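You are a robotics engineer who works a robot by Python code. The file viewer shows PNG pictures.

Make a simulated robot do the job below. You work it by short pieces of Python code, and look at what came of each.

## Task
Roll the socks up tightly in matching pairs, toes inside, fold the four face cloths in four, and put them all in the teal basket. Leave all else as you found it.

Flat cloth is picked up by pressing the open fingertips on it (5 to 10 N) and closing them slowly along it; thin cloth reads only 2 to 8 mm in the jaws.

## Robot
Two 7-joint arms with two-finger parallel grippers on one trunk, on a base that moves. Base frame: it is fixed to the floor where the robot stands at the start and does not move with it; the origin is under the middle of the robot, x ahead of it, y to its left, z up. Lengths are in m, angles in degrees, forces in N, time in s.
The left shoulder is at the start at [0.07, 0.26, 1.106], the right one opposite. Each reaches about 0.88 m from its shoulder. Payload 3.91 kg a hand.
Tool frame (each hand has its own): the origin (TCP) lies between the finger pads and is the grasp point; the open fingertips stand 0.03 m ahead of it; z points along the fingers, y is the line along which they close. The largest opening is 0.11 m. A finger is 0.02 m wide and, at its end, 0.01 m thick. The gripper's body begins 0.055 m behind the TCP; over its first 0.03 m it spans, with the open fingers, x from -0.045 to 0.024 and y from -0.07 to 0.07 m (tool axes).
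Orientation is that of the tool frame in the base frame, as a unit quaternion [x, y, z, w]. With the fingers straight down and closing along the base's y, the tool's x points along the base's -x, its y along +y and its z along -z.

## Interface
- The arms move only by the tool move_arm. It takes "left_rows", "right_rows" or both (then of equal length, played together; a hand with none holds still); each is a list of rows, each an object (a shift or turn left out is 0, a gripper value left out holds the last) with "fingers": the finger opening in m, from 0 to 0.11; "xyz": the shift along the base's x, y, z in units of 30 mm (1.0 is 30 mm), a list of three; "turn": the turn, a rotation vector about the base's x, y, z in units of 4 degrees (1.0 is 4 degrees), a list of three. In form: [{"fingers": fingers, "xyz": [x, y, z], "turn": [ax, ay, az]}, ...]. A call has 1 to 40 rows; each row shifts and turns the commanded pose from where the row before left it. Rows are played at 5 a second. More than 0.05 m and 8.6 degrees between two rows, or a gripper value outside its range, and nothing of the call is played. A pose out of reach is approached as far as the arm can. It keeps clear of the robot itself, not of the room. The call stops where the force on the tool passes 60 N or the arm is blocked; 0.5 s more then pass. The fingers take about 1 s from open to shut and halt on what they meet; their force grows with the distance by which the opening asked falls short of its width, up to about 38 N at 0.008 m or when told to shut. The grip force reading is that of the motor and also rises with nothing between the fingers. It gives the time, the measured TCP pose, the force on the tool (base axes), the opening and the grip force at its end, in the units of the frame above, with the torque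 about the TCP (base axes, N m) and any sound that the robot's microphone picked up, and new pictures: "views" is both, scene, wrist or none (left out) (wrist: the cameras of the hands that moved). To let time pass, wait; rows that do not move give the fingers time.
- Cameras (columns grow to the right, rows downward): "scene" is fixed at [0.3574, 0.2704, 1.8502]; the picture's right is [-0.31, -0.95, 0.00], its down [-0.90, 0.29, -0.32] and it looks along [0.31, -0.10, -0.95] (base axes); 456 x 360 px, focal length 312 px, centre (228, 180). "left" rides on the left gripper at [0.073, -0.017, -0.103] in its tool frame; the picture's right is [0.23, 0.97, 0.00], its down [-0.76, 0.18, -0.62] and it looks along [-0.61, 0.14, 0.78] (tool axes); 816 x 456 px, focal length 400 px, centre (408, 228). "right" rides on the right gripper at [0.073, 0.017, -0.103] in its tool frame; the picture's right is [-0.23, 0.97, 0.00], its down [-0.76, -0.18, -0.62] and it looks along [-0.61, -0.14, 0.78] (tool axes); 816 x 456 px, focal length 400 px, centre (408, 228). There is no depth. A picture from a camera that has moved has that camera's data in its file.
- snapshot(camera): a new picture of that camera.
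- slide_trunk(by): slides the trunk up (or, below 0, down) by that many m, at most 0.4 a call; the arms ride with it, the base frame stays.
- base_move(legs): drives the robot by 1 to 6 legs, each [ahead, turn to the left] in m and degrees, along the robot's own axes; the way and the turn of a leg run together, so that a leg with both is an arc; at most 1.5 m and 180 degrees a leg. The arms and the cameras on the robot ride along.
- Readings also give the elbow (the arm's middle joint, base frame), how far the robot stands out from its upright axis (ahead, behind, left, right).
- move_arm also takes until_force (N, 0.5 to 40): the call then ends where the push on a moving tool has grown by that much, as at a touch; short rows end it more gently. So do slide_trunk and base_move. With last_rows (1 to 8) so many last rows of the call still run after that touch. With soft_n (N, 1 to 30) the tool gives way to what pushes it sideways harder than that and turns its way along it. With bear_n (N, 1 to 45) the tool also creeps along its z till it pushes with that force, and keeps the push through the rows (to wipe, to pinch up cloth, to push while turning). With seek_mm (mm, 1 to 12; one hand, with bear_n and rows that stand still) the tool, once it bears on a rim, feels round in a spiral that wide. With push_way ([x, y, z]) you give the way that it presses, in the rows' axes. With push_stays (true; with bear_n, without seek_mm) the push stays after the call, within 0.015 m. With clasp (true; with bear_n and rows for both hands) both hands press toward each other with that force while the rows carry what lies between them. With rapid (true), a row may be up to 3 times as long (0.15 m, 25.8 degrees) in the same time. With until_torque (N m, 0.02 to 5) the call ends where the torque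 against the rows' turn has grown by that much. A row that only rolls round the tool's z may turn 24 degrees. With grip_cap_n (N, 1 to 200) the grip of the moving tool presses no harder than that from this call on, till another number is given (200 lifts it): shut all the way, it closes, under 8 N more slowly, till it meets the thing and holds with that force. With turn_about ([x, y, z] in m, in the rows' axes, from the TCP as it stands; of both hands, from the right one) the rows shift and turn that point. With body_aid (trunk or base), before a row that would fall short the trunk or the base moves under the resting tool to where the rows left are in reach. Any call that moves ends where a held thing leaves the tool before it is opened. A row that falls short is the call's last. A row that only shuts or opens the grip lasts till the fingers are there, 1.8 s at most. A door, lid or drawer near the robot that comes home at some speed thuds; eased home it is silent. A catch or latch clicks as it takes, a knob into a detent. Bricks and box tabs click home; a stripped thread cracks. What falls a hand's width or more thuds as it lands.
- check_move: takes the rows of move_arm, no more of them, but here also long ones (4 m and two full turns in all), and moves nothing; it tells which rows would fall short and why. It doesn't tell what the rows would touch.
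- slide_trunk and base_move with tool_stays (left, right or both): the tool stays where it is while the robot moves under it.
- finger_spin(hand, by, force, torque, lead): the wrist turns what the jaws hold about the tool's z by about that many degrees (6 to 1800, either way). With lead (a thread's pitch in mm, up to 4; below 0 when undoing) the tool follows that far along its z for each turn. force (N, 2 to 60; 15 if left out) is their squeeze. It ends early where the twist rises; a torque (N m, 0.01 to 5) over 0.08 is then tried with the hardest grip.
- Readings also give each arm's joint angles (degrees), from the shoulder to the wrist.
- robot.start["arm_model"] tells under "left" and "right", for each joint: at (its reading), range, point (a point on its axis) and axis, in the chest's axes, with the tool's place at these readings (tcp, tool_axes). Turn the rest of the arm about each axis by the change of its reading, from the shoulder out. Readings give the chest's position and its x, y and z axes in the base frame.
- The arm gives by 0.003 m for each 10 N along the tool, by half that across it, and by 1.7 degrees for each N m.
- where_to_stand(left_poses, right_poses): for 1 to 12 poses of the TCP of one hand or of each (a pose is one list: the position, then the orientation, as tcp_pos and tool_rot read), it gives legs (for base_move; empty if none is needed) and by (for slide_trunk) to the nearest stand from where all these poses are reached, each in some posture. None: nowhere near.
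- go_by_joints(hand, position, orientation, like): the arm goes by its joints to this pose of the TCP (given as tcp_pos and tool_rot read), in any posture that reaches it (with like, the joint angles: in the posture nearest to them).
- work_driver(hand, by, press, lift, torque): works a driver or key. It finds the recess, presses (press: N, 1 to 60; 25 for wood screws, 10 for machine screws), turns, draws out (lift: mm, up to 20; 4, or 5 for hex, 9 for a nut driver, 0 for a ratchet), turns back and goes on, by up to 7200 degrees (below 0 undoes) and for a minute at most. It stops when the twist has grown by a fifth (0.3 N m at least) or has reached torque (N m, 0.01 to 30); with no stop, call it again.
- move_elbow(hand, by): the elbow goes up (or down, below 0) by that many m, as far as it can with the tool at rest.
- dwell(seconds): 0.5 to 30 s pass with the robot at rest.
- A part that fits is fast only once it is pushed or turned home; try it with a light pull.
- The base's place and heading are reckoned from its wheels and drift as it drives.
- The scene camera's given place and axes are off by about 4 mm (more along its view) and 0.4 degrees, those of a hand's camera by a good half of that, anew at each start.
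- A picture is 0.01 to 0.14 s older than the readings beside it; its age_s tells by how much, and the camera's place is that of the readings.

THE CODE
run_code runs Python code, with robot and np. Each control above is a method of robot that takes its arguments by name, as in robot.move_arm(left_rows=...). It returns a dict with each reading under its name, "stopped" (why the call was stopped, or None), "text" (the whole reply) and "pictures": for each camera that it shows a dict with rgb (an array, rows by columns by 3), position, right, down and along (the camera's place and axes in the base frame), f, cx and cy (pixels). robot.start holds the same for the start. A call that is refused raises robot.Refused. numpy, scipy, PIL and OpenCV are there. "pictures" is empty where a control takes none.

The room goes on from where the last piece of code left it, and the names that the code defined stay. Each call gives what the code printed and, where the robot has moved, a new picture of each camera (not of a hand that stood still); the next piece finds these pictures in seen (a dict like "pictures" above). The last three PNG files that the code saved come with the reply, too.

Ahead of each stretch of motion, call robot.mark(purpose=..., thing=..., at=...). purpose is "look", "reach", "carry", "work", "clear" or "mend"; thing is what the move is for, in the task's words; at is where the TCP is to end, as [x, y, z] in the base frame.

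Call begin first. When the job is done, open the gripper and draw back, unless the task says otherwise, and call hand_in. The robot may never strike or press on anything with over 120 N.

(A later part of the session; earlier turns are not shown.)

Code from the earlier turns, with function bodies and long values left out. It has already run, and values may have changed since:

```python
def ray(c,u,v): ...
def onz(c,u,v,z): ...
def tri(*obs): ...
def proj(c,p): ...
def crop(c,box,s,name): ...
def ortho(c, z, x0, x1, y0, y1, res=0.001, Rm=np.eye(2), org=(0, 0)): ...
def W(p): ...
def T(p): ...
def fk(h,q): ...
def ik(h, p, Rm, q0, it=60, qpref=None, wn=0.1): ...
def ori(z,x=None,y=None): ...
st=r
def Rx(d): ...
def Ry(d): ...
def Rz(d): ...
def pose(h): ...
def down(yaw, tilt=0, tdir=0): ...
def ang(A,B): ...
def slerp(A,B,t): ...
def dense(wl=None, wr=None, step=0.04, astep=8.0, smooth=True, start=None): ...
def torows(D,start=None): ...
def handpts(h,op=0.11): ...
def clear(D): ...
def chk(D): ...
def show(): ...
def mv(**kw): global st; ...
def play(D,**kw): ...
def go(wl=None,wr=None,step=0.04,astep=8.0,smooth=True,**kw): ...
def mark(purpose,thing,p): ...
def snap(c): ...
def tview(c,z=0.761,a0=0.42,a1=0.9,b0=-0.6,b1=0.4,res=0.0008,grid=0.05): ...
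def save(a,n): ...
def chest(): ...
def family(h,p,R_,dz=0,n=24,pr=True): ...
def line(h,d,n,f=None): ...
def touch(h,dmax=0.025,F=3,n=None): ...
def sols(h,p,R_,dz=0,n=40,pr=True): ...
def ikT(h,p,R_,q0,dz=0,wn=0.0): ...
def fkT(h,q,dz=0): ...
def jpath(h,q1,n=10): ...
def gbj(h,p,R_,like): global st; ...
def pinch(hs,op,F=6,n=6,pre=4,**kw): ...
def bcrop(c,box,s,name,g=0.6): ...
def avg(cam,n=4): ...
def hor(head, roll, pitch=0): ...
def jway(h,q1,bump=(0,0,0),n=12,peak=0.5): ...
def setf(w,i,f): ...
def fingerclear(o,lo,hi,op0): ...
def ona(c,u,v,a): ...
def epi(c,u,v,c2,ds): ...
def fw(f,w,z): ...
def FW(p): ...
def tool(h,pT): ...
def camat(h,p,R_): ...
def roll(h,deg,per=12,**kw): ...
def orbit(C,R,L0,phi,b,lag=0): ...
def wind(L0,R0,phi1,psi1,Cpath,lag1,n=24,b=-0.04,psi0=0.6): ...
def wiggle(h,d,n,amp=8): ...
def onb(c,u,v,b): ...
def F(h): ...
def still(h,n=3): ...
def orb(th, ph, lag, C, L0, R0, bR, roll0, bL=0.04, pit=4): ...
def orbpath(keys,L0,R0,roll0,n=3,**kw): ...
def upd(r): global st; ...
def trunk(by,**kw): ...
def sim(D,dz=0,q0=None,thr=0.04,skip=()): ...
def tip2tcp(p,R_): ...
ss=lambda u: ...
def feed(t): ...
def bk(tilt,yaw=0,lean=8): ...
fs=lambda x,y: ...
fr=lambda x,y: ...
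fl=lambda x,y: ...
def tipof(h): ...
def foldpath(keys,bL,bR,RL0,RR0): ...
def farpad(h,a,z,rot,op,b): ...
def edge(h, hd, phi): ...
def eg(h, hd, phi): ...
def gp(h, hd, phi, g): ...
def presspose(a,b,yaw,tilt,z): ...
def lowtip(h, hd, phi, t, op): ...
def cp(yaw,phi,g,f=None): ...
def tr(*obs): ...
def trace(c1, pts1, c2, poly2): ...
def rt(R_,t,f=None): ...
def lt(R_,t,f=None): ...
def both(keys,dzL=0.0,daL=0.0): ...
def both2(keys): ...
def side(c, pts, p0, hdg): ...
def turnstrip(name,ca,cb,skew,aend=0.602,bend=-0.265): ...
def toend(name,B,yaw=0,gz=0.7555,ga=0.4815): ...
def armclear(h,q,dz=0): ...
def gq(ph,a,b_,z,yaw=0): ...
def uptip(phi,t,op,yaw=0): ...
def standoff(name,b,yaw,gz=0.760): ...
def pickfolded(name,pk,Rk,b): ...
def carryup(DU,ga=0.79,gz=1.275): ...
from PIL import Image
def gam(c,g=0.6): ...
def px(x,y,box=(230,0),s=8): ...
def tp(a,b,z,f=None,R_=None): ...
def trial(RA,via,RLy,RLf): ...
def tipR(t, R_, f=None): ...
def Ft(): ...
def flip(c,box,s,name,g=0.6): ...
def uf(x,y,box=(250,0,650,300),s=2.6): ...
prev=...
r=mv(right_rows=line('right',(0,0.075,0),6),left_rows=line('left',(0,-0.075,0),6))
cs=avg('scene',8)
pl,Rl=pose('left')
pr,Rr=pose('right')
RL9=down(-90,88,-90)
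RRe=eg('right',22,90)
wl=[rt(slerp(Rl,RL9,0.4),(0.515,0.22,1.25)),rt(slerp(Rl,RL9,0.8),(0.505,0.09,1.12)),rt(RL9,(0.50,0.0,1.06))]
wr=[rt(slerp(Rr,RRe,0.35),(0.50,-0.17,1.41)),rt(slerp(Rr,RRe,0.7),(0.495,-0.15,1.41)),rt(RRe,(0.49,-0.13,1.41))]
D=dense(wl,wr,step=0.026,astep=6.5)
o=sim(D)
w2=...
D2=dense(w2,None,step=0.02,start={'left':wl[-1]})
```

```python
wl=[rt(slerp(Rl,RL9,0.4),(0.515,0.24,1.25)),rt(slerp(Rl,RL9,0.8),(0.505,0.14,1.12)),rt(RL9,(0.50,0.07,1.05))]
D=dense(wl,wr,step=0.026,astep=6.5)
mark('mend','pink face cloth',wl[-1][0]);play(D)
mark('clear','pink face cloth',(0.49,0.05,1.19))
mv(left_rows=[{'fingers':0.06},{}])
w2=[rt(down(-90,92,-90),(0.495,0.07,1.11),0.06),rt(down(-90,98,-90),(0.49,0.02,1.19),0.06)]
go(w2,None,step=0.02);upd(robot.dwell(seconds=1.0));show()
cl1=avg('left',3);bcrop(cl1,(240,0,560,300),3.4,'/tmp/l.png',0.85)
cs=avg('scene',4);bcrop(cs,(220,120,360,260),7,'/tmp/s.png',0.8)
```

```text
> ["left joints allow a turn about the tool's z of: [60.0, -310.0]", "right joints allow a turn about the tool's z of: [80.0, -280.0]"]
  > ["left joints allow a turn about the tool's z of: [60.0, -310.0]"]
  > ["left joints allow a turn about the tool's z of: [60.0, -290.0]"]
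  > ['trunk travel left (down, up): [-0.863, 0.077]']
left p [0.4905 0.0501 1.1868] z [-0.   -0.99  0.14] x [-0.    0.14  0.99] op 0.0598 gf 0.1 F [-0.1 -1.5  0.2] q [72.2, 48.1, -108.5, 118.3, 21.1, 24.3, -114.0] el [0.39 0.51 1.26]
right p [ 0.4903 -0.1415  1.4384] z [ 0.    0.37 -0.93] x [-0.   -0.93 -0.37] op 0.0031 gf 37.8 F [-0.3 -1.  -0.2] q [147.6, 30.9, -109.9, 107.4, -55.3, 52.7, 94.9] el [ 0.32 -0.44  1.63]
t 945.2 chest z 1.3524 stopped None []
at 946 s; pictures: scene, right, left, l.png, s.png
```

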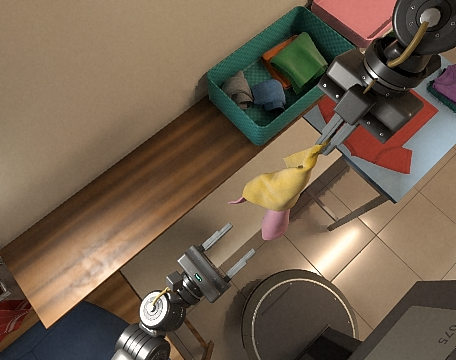

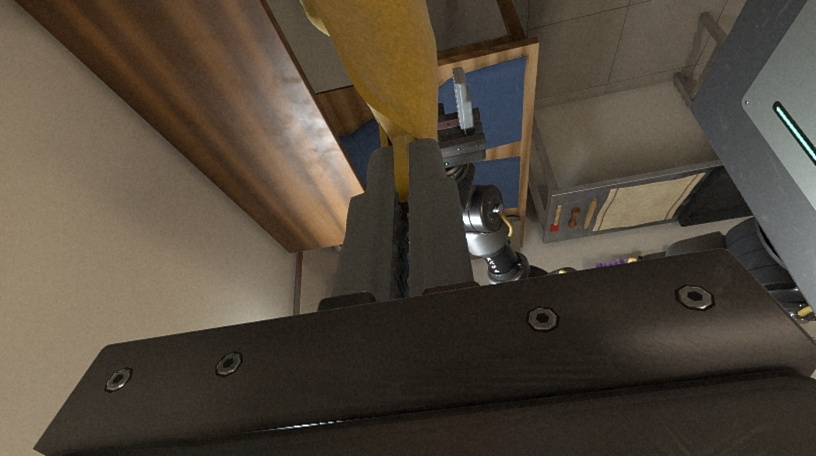

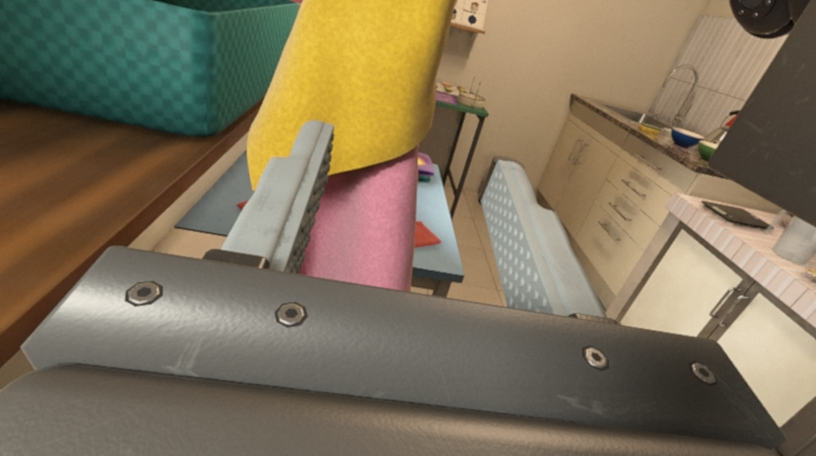

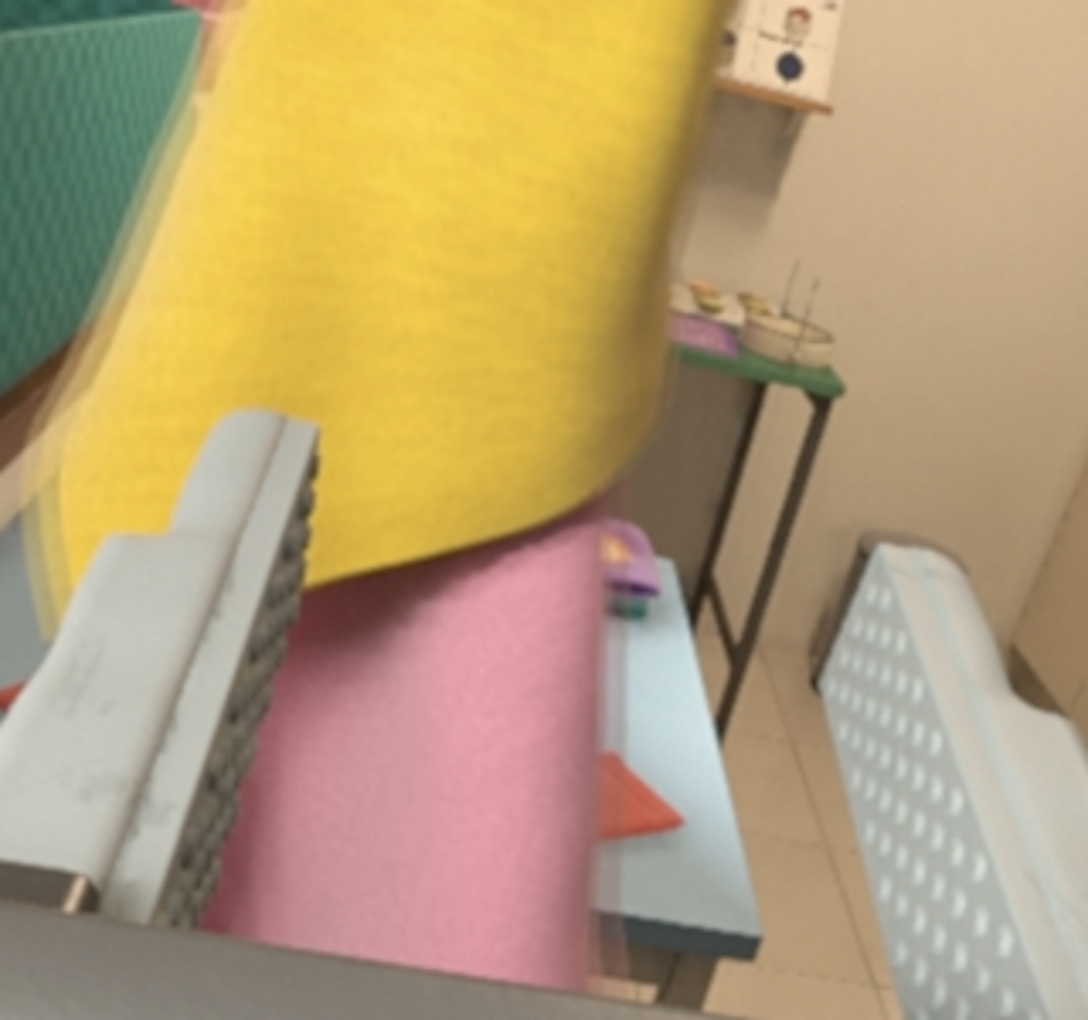

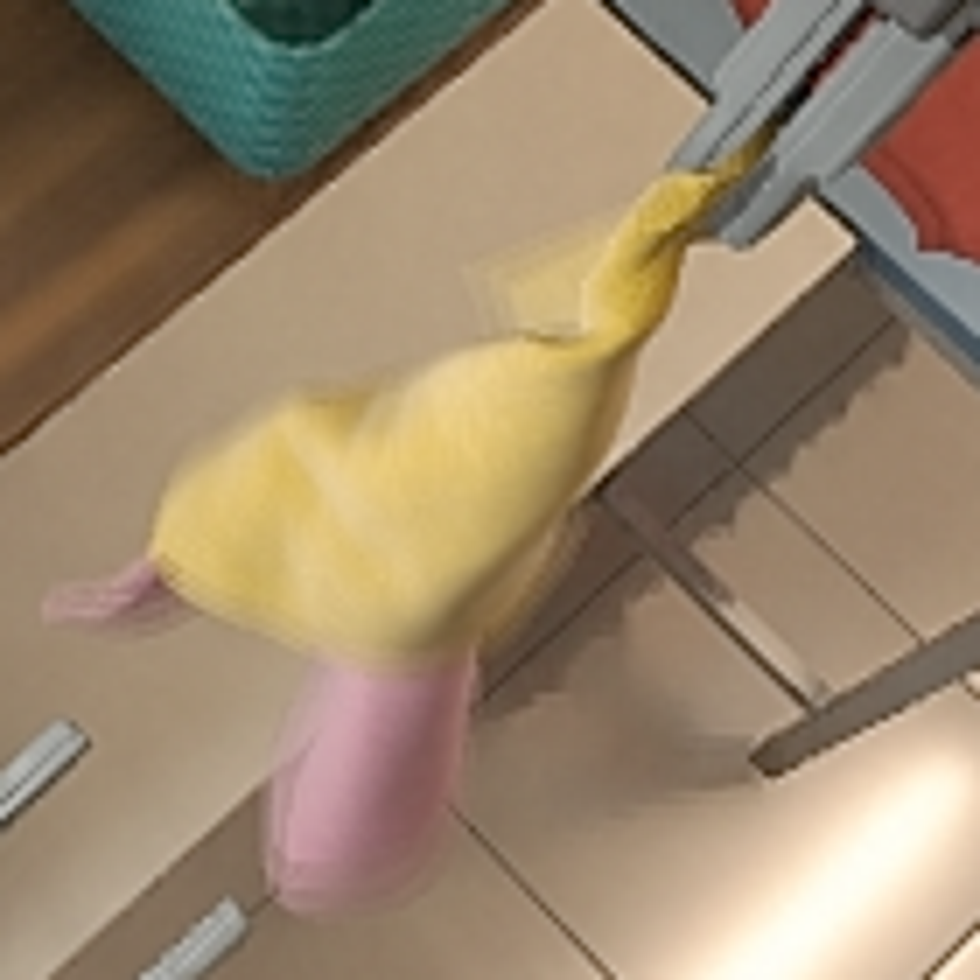

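```python
upd(robot.dwell(seconds=3.0))
cl1=avg('left',2);bcrop(cl1,(200,0,520,300),3.2,'/tmp/l.png',0.85)
cs=avg('scene',3);bcrop(cs,(220,120,360,260),7,'/tmp/s.png',0.8)
cr=snap('right');bcrop(cr,(260,0,520,200),3.5,'/tmp/r.png',0.6)
```

```text
> ['trunk travel left (down, up): [-0.863, 0.077]']
at 952 s; pictures: scene, l.png, s.png, r.png
```

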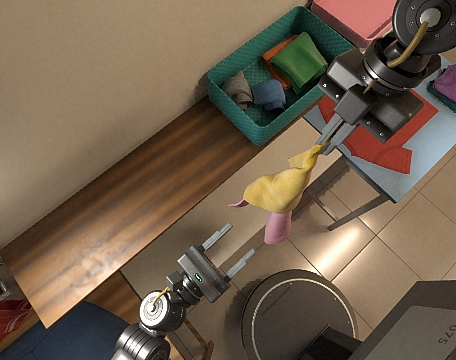

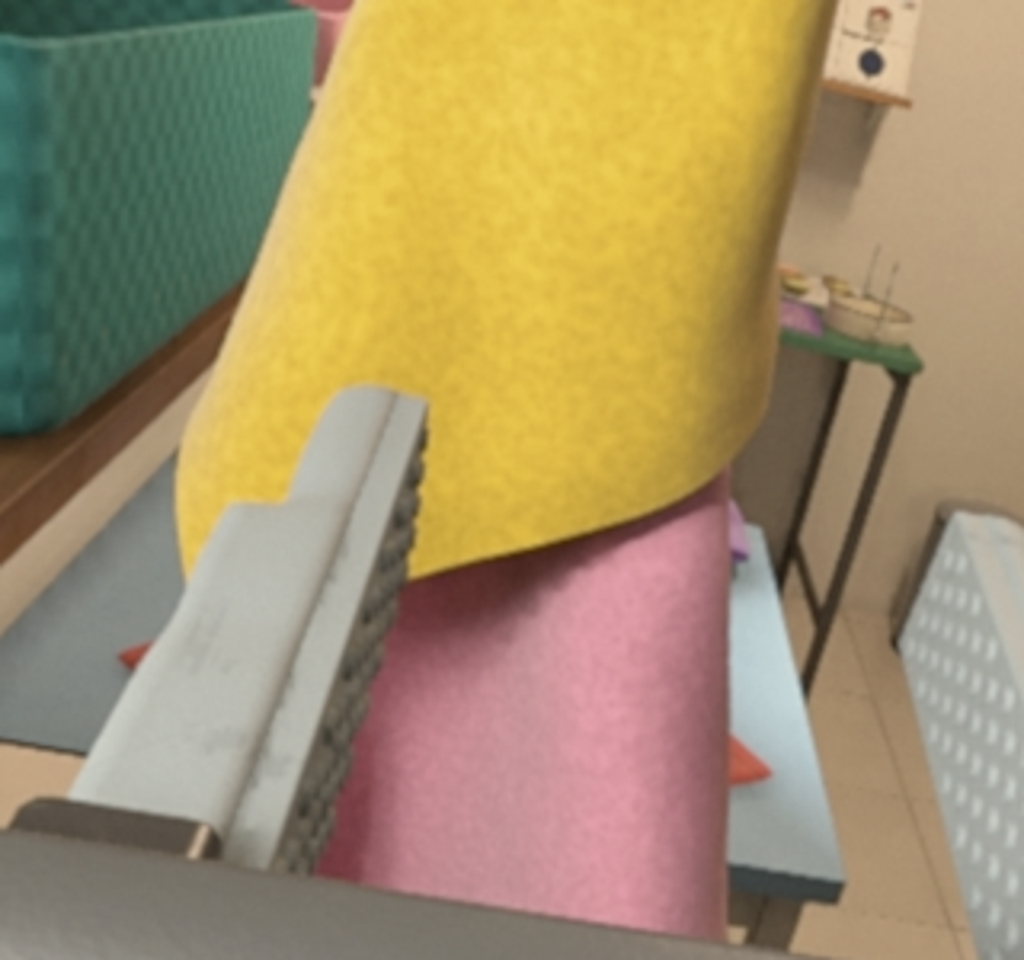

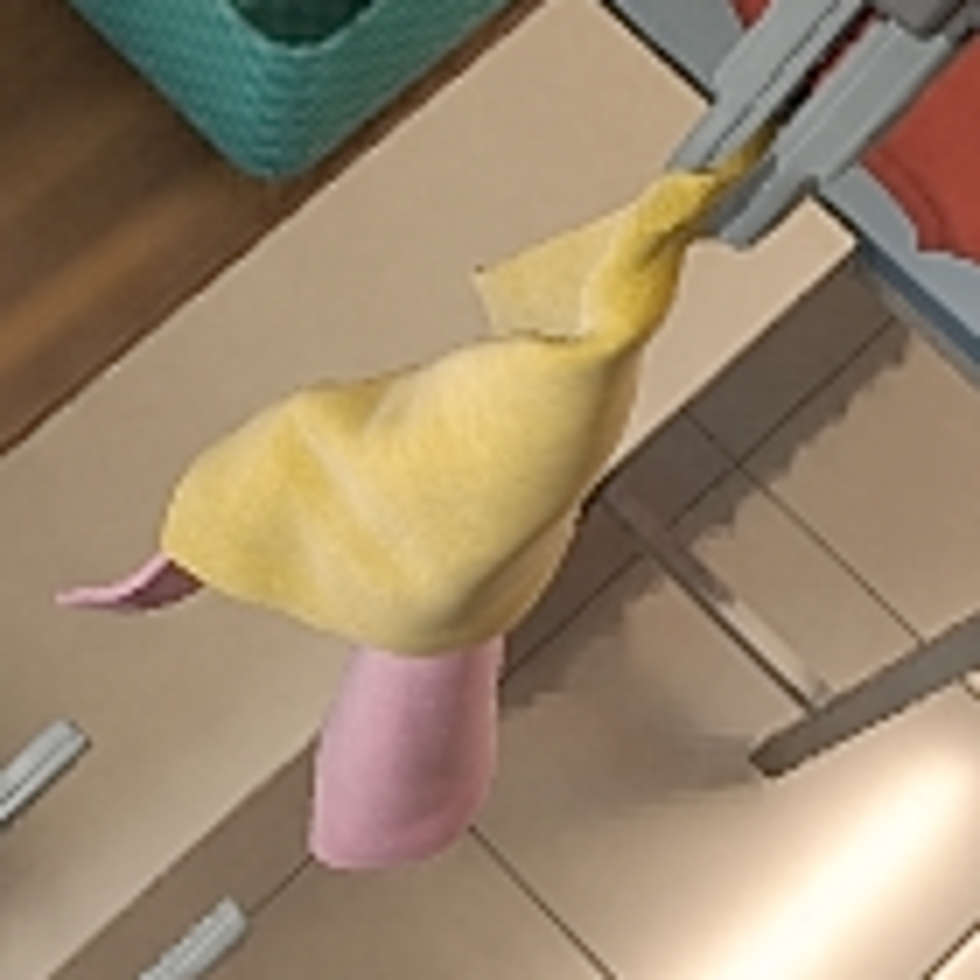

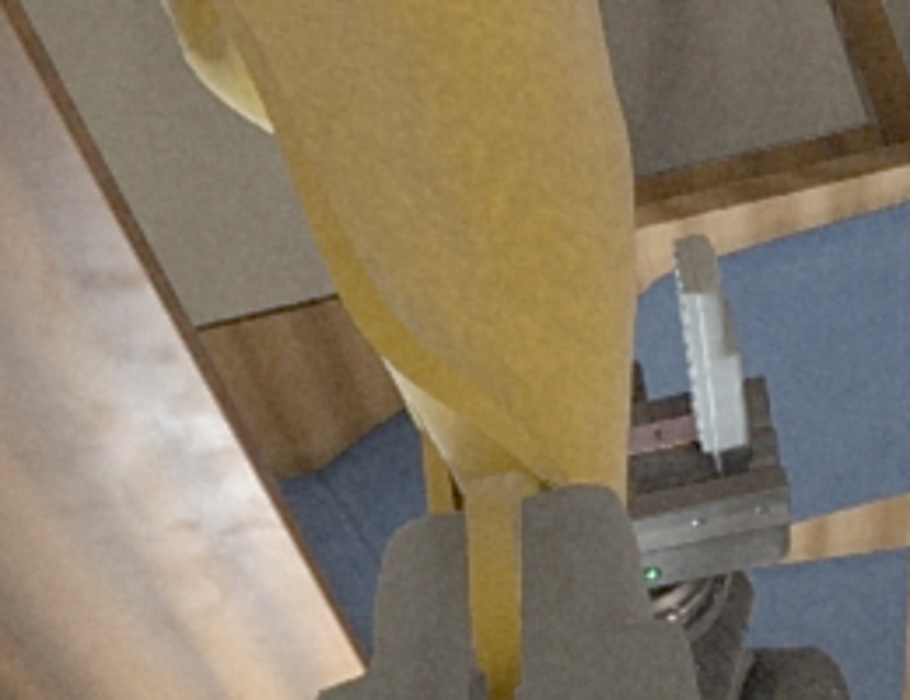

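```python
print(tr((cl1,265,197),(cs,220+165/7,120+545/7)))
RRy=down(0,12,135)
D=dense([rt(down(-100,100,-100),(0.475,0.04,1.15),0.05)],[rt(RRy,(0.49,-0.13,1.41))],step=0.02,astep=5);chk(D);sim(D)
mark('reach','yellow face cloth',(0.45,-0.04,1.15))
play(D);upd(robot.dwell(seconds=3.0));show()
cl2=avg('left',2);bcrop(cl2,(240,0,560,300),3.2,'/tmp/l.png',0.85)
cs=avg('scene',3);bcrop(cs,(220,120,360,260),7,'/tmp/s.png',0.8)
```

```text
(array([ 0.5609, -0.0554,  1.125 ]), [0.0014, 0.0014])
rows 18 clear {} | every row is in reach
left q [  69.   46. -110.  109.   21.   42. -114.] el [0.39 0.5  1.24] err 0.0 margin 26 {}
right q [ 157.   13. -133.   98.  -42.   70.    2.] el [ 0.29 -0.34  1.69] err 0.0 margin 13 {}
  > ["left joints allow a turn about the tool's z of: [60.0, -300.0]", "right joints allow a turn about the tool's z of: [190.0, -180.0]"]
  > ['trunk travel left (down, up): [-0.863, 0.077]']
left p [0.4806 0.0675 1.145 ] z [-0.17 -0.97  0.17] x [0.03 0.17 0.99] op 0.05 gf 0.0 F [-0.4 -2.2  0.4] q [69.7, 46.1, -111.2, 108.8, 22.1, 41.5, -113.7] el [0.39 0.5  1.24]
right p [ 0.4951 -0.1351  1.44  ] z [-0.15  0.14 -0.98] x [ 0.99  0.01 -0.15] op 0.0027 gf 37.8 F [-0.1 -0.7 -0.1] q [152.5, 15.2, -123.3, 96.1, -60.3, 67.9, -7.0] el [ 0.32 -0.35  1.67]
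t 959.0 chest z 1.3525 stopped None []
at 959 s; pictures: scene, right, left, l.png, s.png
```

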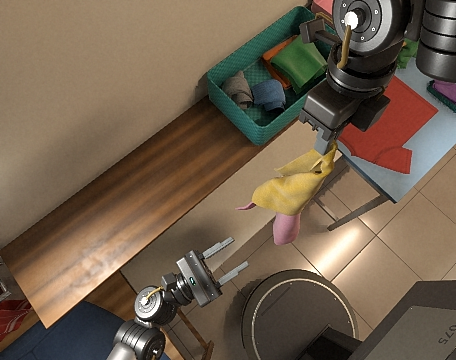

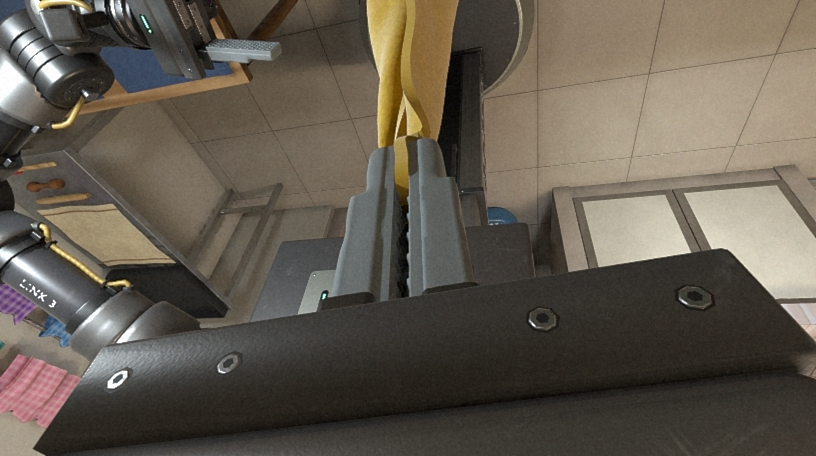

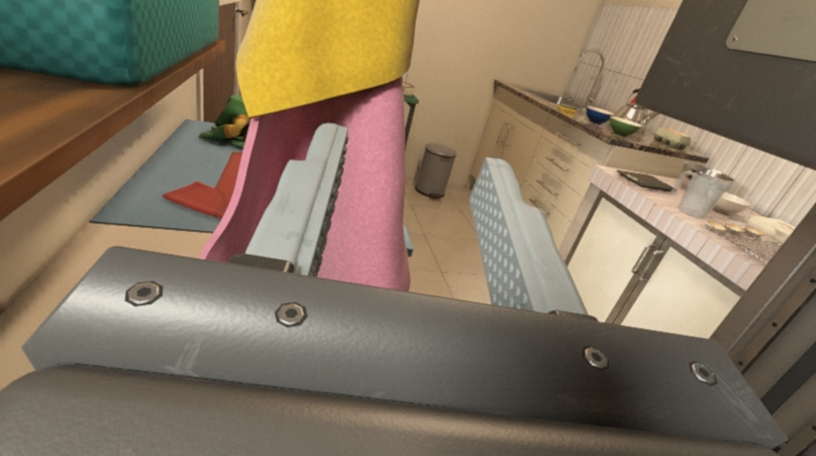

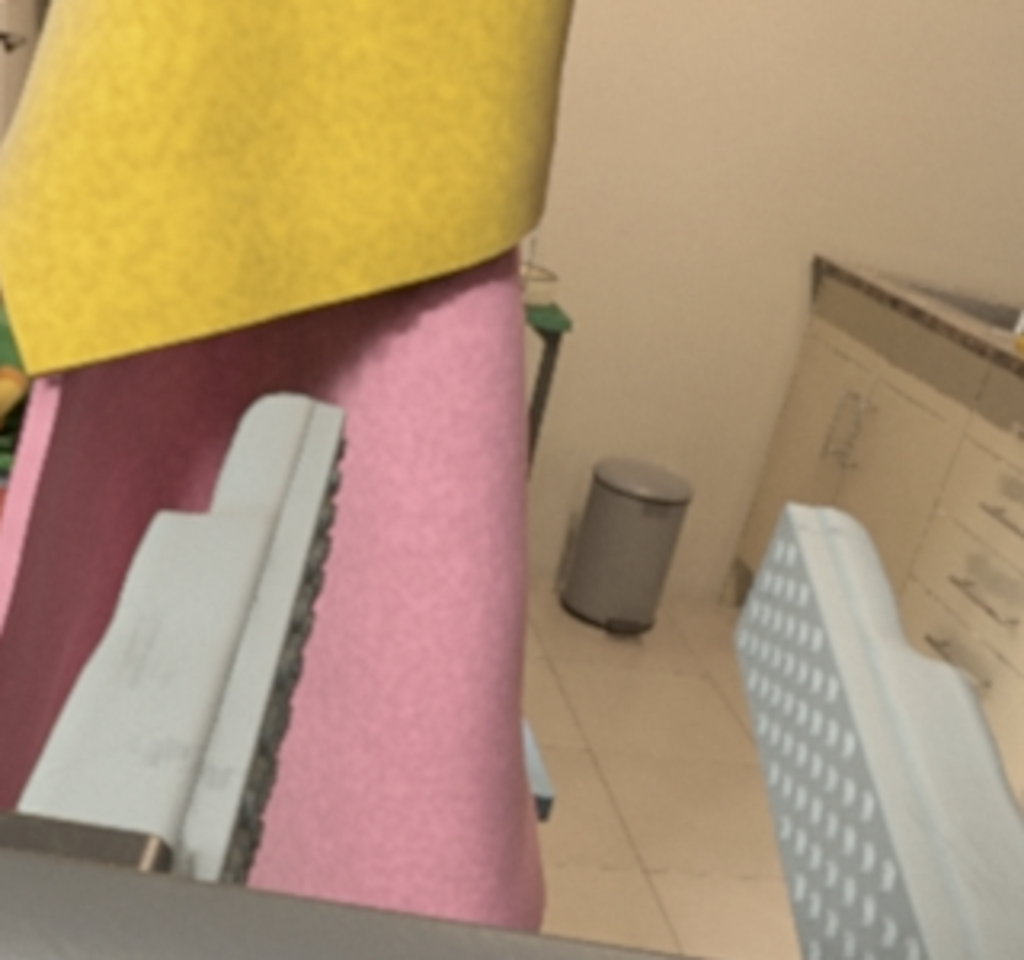

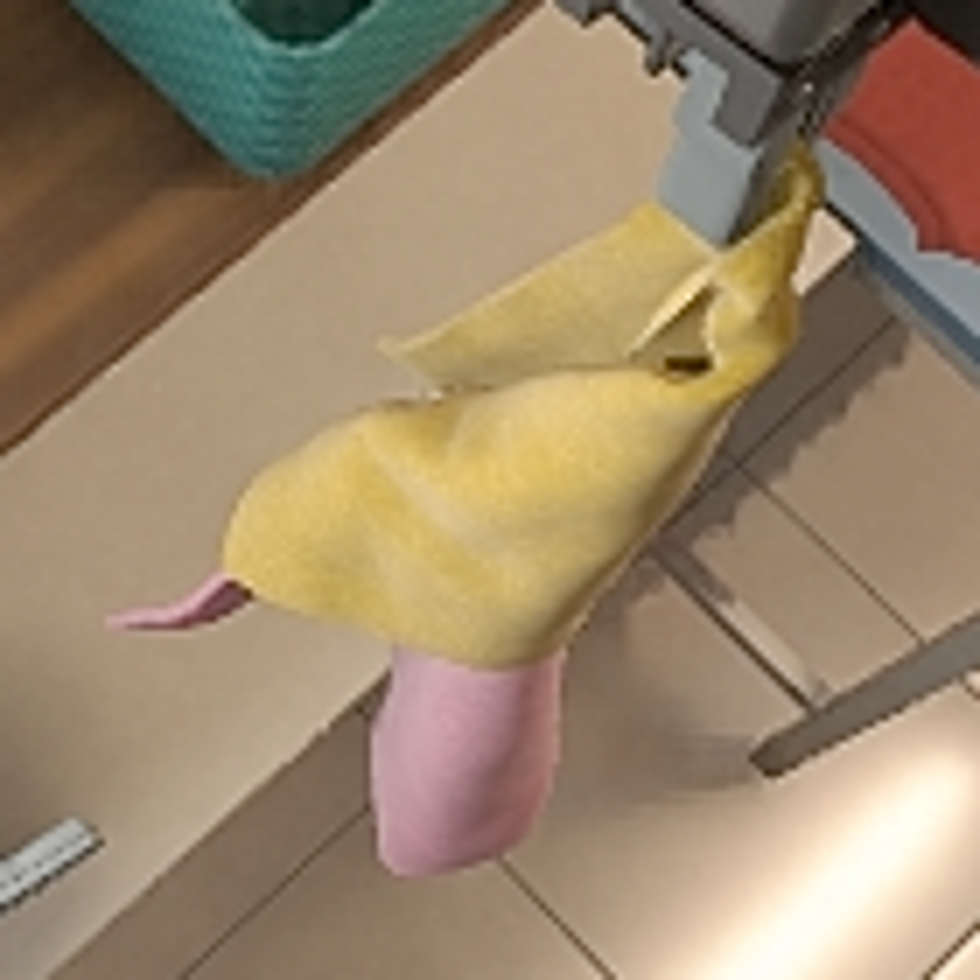

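```python
cr=snap('right')
print('near corner',tr((cl2,250,117),(cs,220+232/7,120+580/7)))
print('hem right',[onb(cl2,403,78,b_).round(3) for b_ in(-0.08,-0.11,-0.14)])
for z in (1.15,1.2,1.25,1.3):print(z,[T(onz(cs,220+x/7,120+y/7,z)).round(3)[:2] for x,y in [(385,345),(650,205),(500,665),(108,622)]])
bcrop(cr,(320,0,500,210),5,'/tmp/r.png',0.6);bcrop(cs,(250,130,345,200),11,'/tmp/s.png',0.8)
```

```text
near corner (array([ 0.5395, -0.0632,  1.1283]), [0.0021, 0.0021])
hem right [array([ 0.456, -0.08 ,  1.164]), array([ 0.449, -0.11 ,  1.159]), array([ 0.441, -0.14 ,  1.155])]
1.15 [array([ 0.561, -0.154]), array([ 0.537, -0.26 ]), array([ 0.456, -0.104]), array([ 0.551, -0.018])]
1.2 [array([ 0.552, -0.135]), array([ 0.53 , -0.234]), array([ 0.454, -0.089]), array([ 0.543, -0.009])]
1.25 [array([ 0.543, -0.117]), array([ 0.523, -0.208]), array([ 0.453, -0.074]), array([ 0.534, -0.   ])]
1.3 [array([ 0.534, -0.098]), array([ 0.515, -0.182]), array([ 0.451, -0.059]), array([0.526, 0.009])]
at 959 s; pictures: r.png, s.png
```

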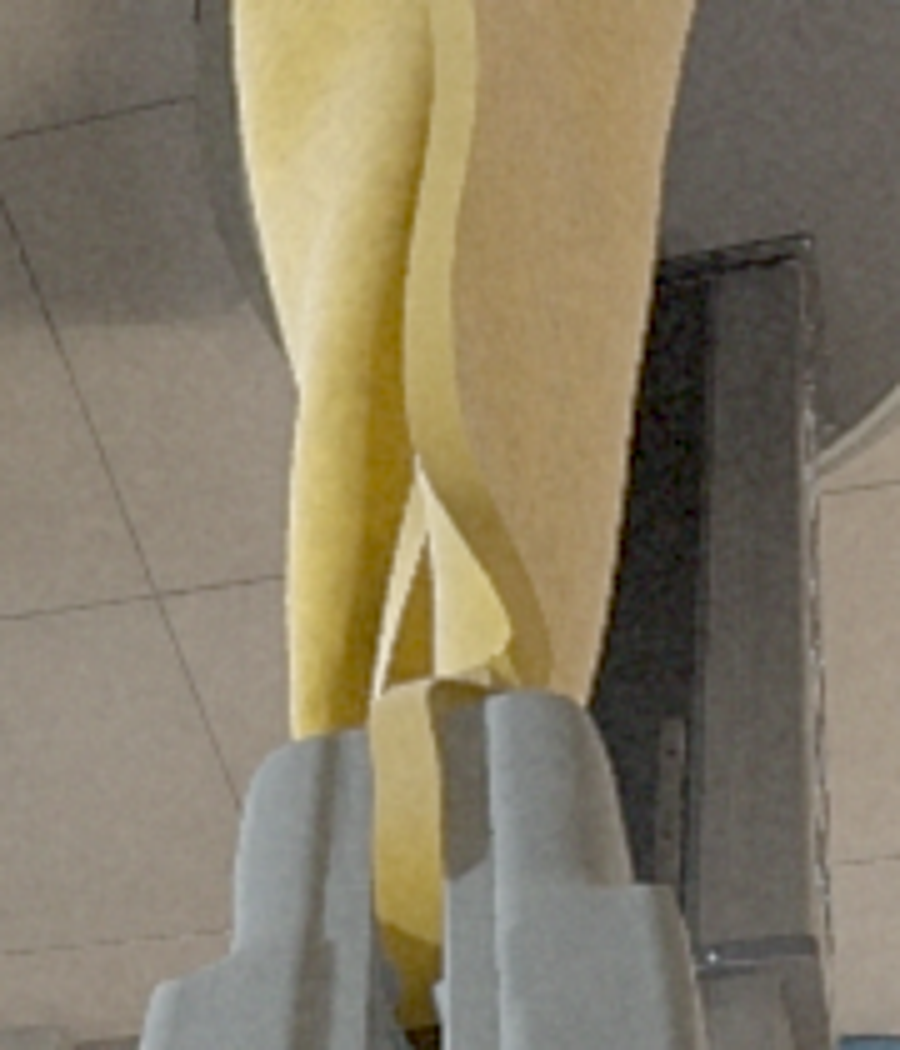

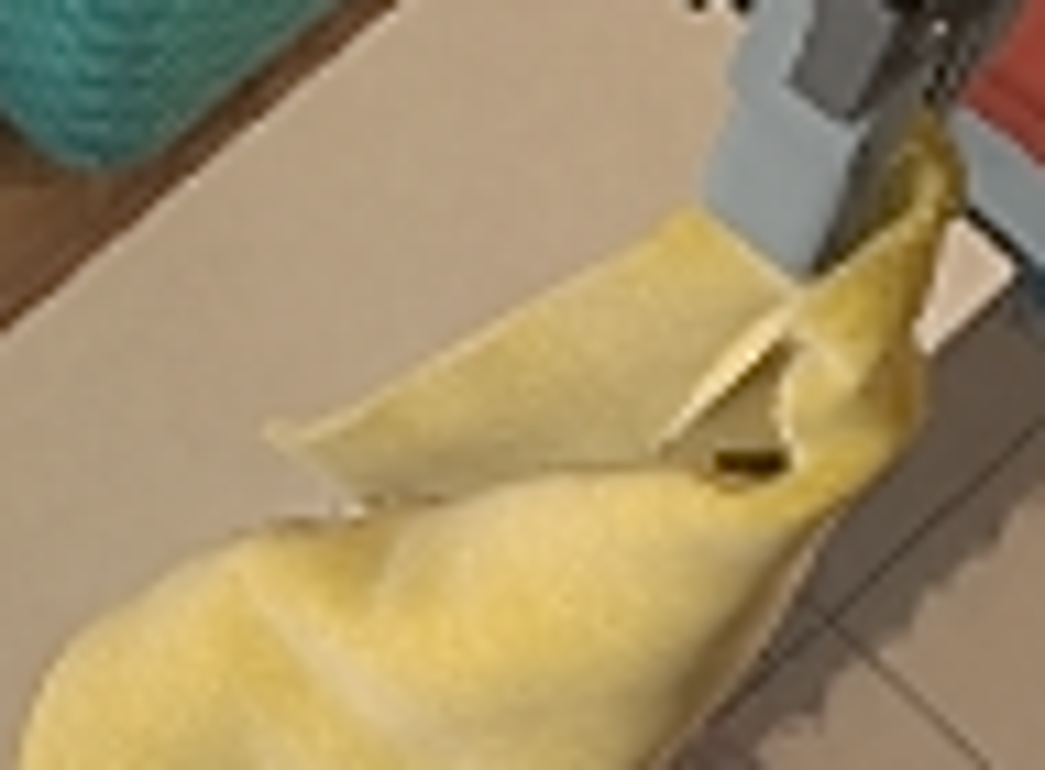

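```python
pl,Rl=pose('left');pr,Rr=pose('right')
Rs=[down(-35,15,90),down(-75,22,70),down(-110,30,55),down(-140,36,45),down(-165,38,35)]
wr=[rt(Rs[0],(0.545,0.03,1.38)),rt(Rs[1],(0.562,0.19,1.30)),rt(Rs[2],(0.565,0.09,1.12)),rt(Rs[3],(0.585,-0.05,0.95)),rt(Rs[4],(0.59,-0.22,0.80))]
RLo=down(-80,70,-80)
wl=[((0.44,0.25,1.14),slerp(Rl,RLo,0.5),0.03),((0.42,0.40,1.14),RLo,0.03),(None,None,None),((0.43,0.36,1.12),RLo,0.03),((0.45,0.28,1.08),RLo,0.03)]
D=dense(wl,wr,step=0.026,astep=6.5);chk(D);sim(D)
```

```text
rows 40 clear {('right', 'shelf'): (0.004, 28)} | every row is in reach
left q [  85.   79. -124.  118.   -5.   33. -129.] el [0.22 0.61 1.33] err 0.0 margin 23 {}
right q [  58.   42. -113.   94.   -3.  -27.  102.] el [ 0.38 -0.5   1.18] err 0.0 margin 9 {'shelf': (0.004, 28), 'table': (0.03, 39)}
at 959 s; pictures: scene
```

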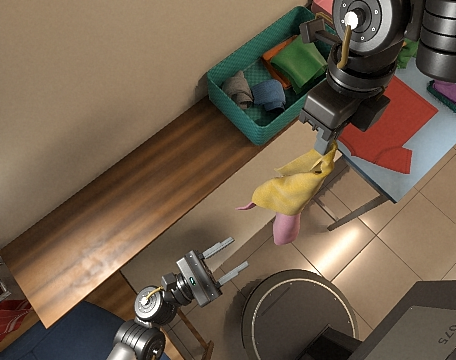

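```python
Rs=[down(-35,15,90),down(-75,25,55),down(-110,38,35),down(-140,42,25),down(-165,42,25)]
wr=[rt(Rs[0],(0.545,0.03,1.38)),rt(Rs[1],(0.566,0.19,1.30)),rt(Rs[2],(0.565,0.09,1.12)),rt(Rs[3],(0.575,-0.05,0.95)),rt(Rs[4],(0.595,-0.22,0.80))]
D=dense(wl,wr,step=0.027,astep=6.5);c=clear(D);print(c);sim(D);t=robot.check_move(**torows(D))['text'];print(t)
if min([v[0] for v in c.values()]+[1])>0.012 and 'every row' in t:
    mark('carry','yellow face cloth',wr[-1][0]);play(D);show()
    cs=avg('scene',6);Image.fromarray(tview(gam(cs,0.8),0.775,0.42,0.78,-0.35,0.35,0.0006,0.05)).save('/tmp/a.png')
```

```text
{}
left q [  85.   79. -124.  118.   -5.   33. -129.] el [0.22 0.61 1.33] err 0.0 margin 23 {}
right q [  67.   35. -135.   95.   14.  -37.  106.] el [ 0.42 -0.47  1.21] err 0.0 margin 10 {'shelf': (0.038, 26), 'table': (0.03, 37)}
every row is in reach
  > ["left joints allow a turn about the tool's z of: [40.0, -300.0]", "right joints allow a turn about the tool's z of: [170.0, -280.0]"]
left p [0.4495 0.2807 1.0809] z [ 0.16 -0.93 -0.34] x [ 0.06 -0.34  0.94] op 0.0299 gf 0.0 F [-0.1 -1.4  0.7] q [85.1, 79.3, -123.3, 117.8, -5.2, 33.6, -128.7] el [0.22 0.62 1.33]
right p [ 0.5766 -0.2296  0.8221] z [ 0.61  0.28 -0.74] x [-0.73 -0.15 -0.66] op 0.0027 gf 38.3 F [-0.2 -0.1  0.2] q [60.0, 39.1, -122.7, 95.2, 10.3, -36.4, 98.6] el [ 0.39 -0.49  1.18]
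t 967.0 chest z 1.3525 stopped None []
at 967 s; pictures: scene, right, left, a.png
```

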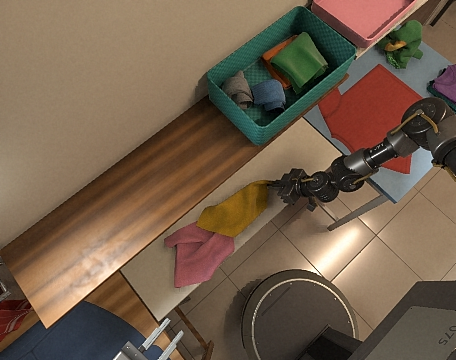

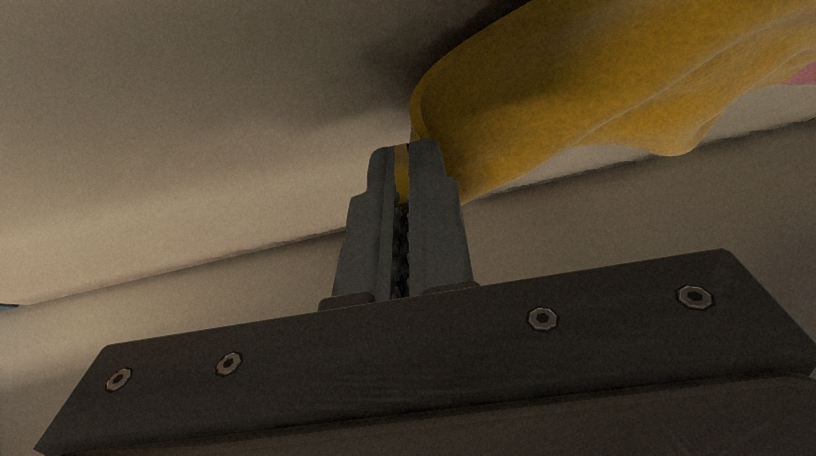

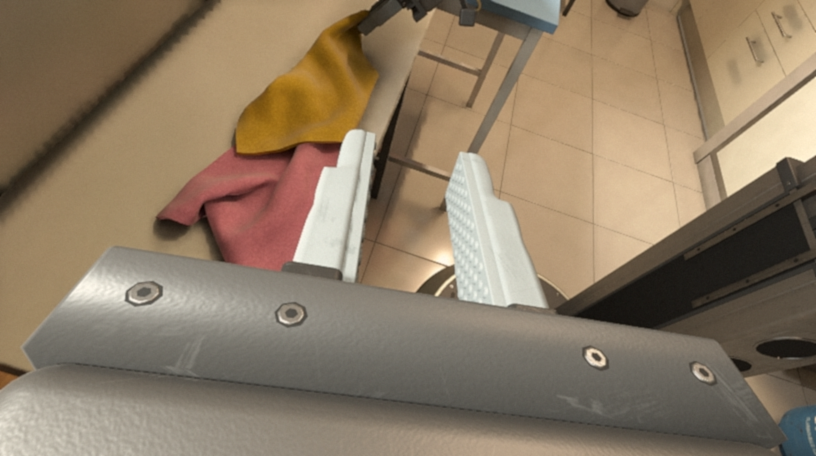

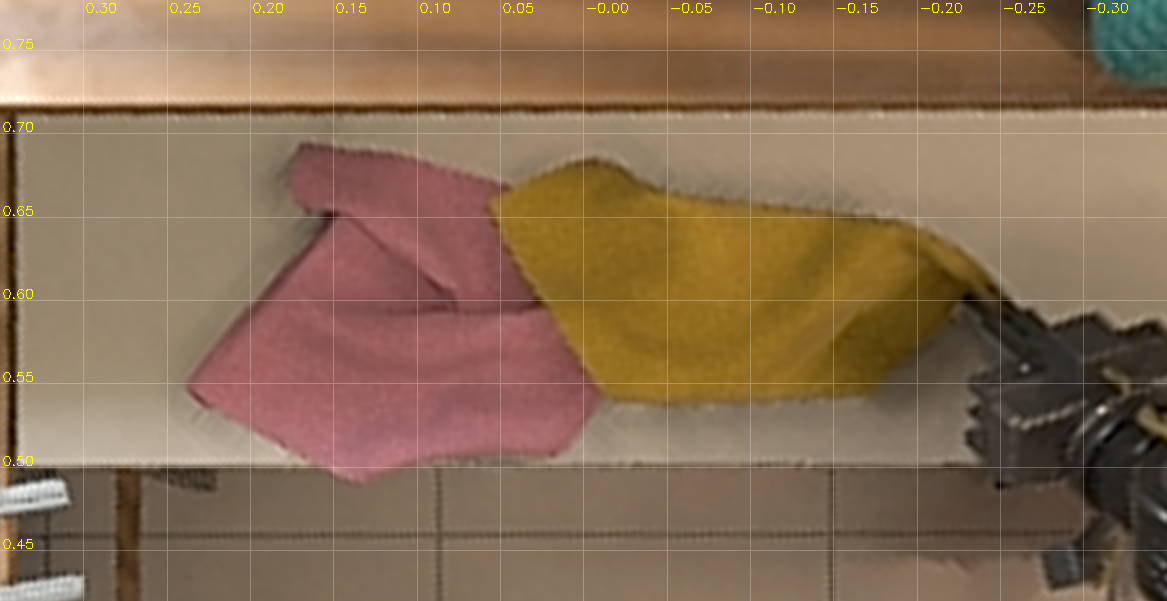

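```python
mark('reach','yellow face cloth',(0.60,0.10,0.85))
r=trunk(-0.25,tool_stays='right');print(st['stopped']);show()
cl=avg('left',4);bcrop(cl,(130,0,560,280),2.6,'/tmp/l.png',0.7)
cr=avg('right',4);flip(cr,(370,0,816,260),2.4,'/tmp/r.png',0.5)
```

```text
> ['trunk travel left (down, up): [-0.613, 0.327]']
None
left p [0.4502 0.2809 0.8312] z [ 0.16 -0.93 -0.34] x [ 0.06 -0.34  0.94] op 0.0299 gf 0.2 F [-0.1 -1.4  0. ] q [84.7, 79.1, -123.0, 117.6, -5.1, 33.6, -128.8] el [0.22 0.61 1.08]
right p [ 0.5765 -0.2288  0.8229] z [ 0.61  0.28 -0.74] x [-0.73 -0.15 -0.66] op 0.0027 gf 38.8 F [-0.2 -0.5 -0.3] q [95.7, 48.1, -118.4, 128.4, -34.7, -42.1, 136.2] el [ 0.4  -0.53  1.12]
t 971.4 chest z 1.1039 stopped None []
at 971 s; pictures: scene, left, l.png, r.png
```

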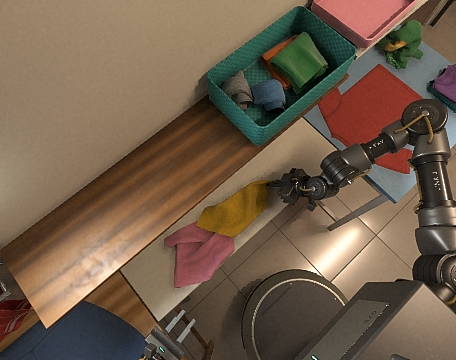

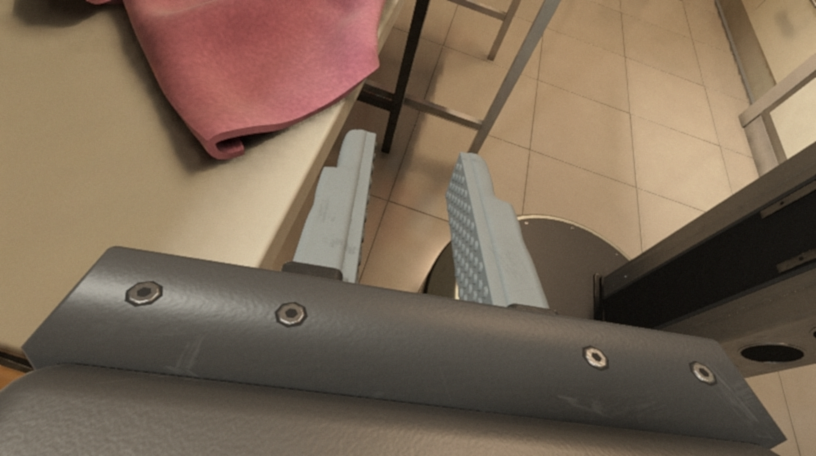

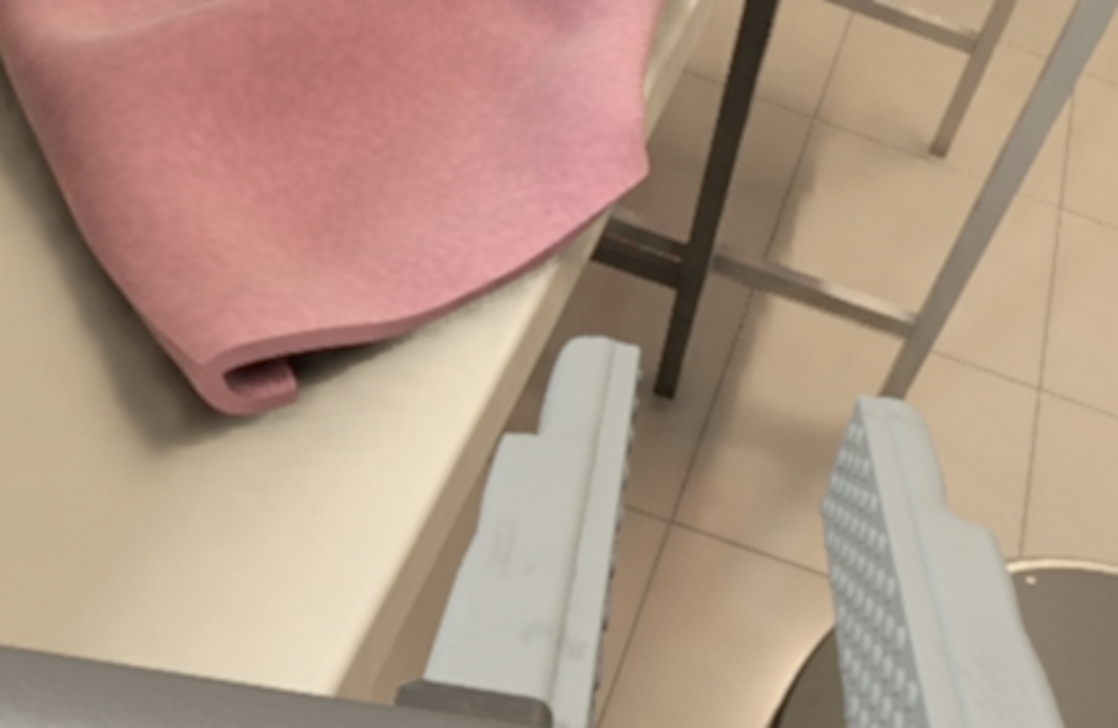

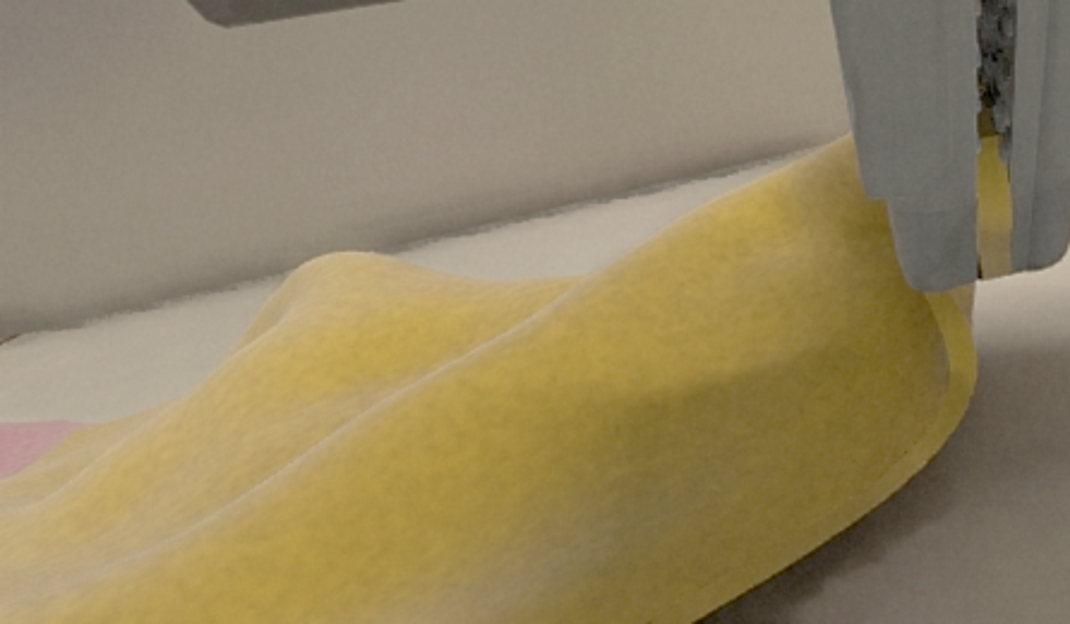

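```python
from PIL import Image
cs=avg('scene',6);cl=avg('left',3);cr=avg('right',3)
Image.fromarray(tview(cs,0.765,0.42,0.8,-0.4,0.4,0.0007)).save('s.png')
Image.fromarray(cl['rgb']).save('l.png');Image.fromarray(cr['rgb']).save('r.png')
show()
```

```text
left p [0.4502 0.2809 0.8312] z [ 0.16 -0.93 -0.34] x [ 0.06 -0.34  0.94] op 0.0299 gf 0.2 F [-0.1 -1.4  0. ] q [84.7, 79.1, -123.0, 117.6, -5.1, 33.6, -128.8] el [0.22 0.61 1.08]
right p [ 0.5765 -0.2288  0.8229] z [ 0.61  0.28 -0.74] x [-0.73 -0.15 -0.66] op 0.0027 gf 38.8 F [-0.2 -0.5 -0.3] q [95.7, 48.1, -118.4, 128.4, -34.7, -42.1, 136.2] el [ 0.4  -0.53  1.12]
t 971.4 chest z 1.1039 stopped None []
at 971 s; pictures: s.png, l.png, r.png
```

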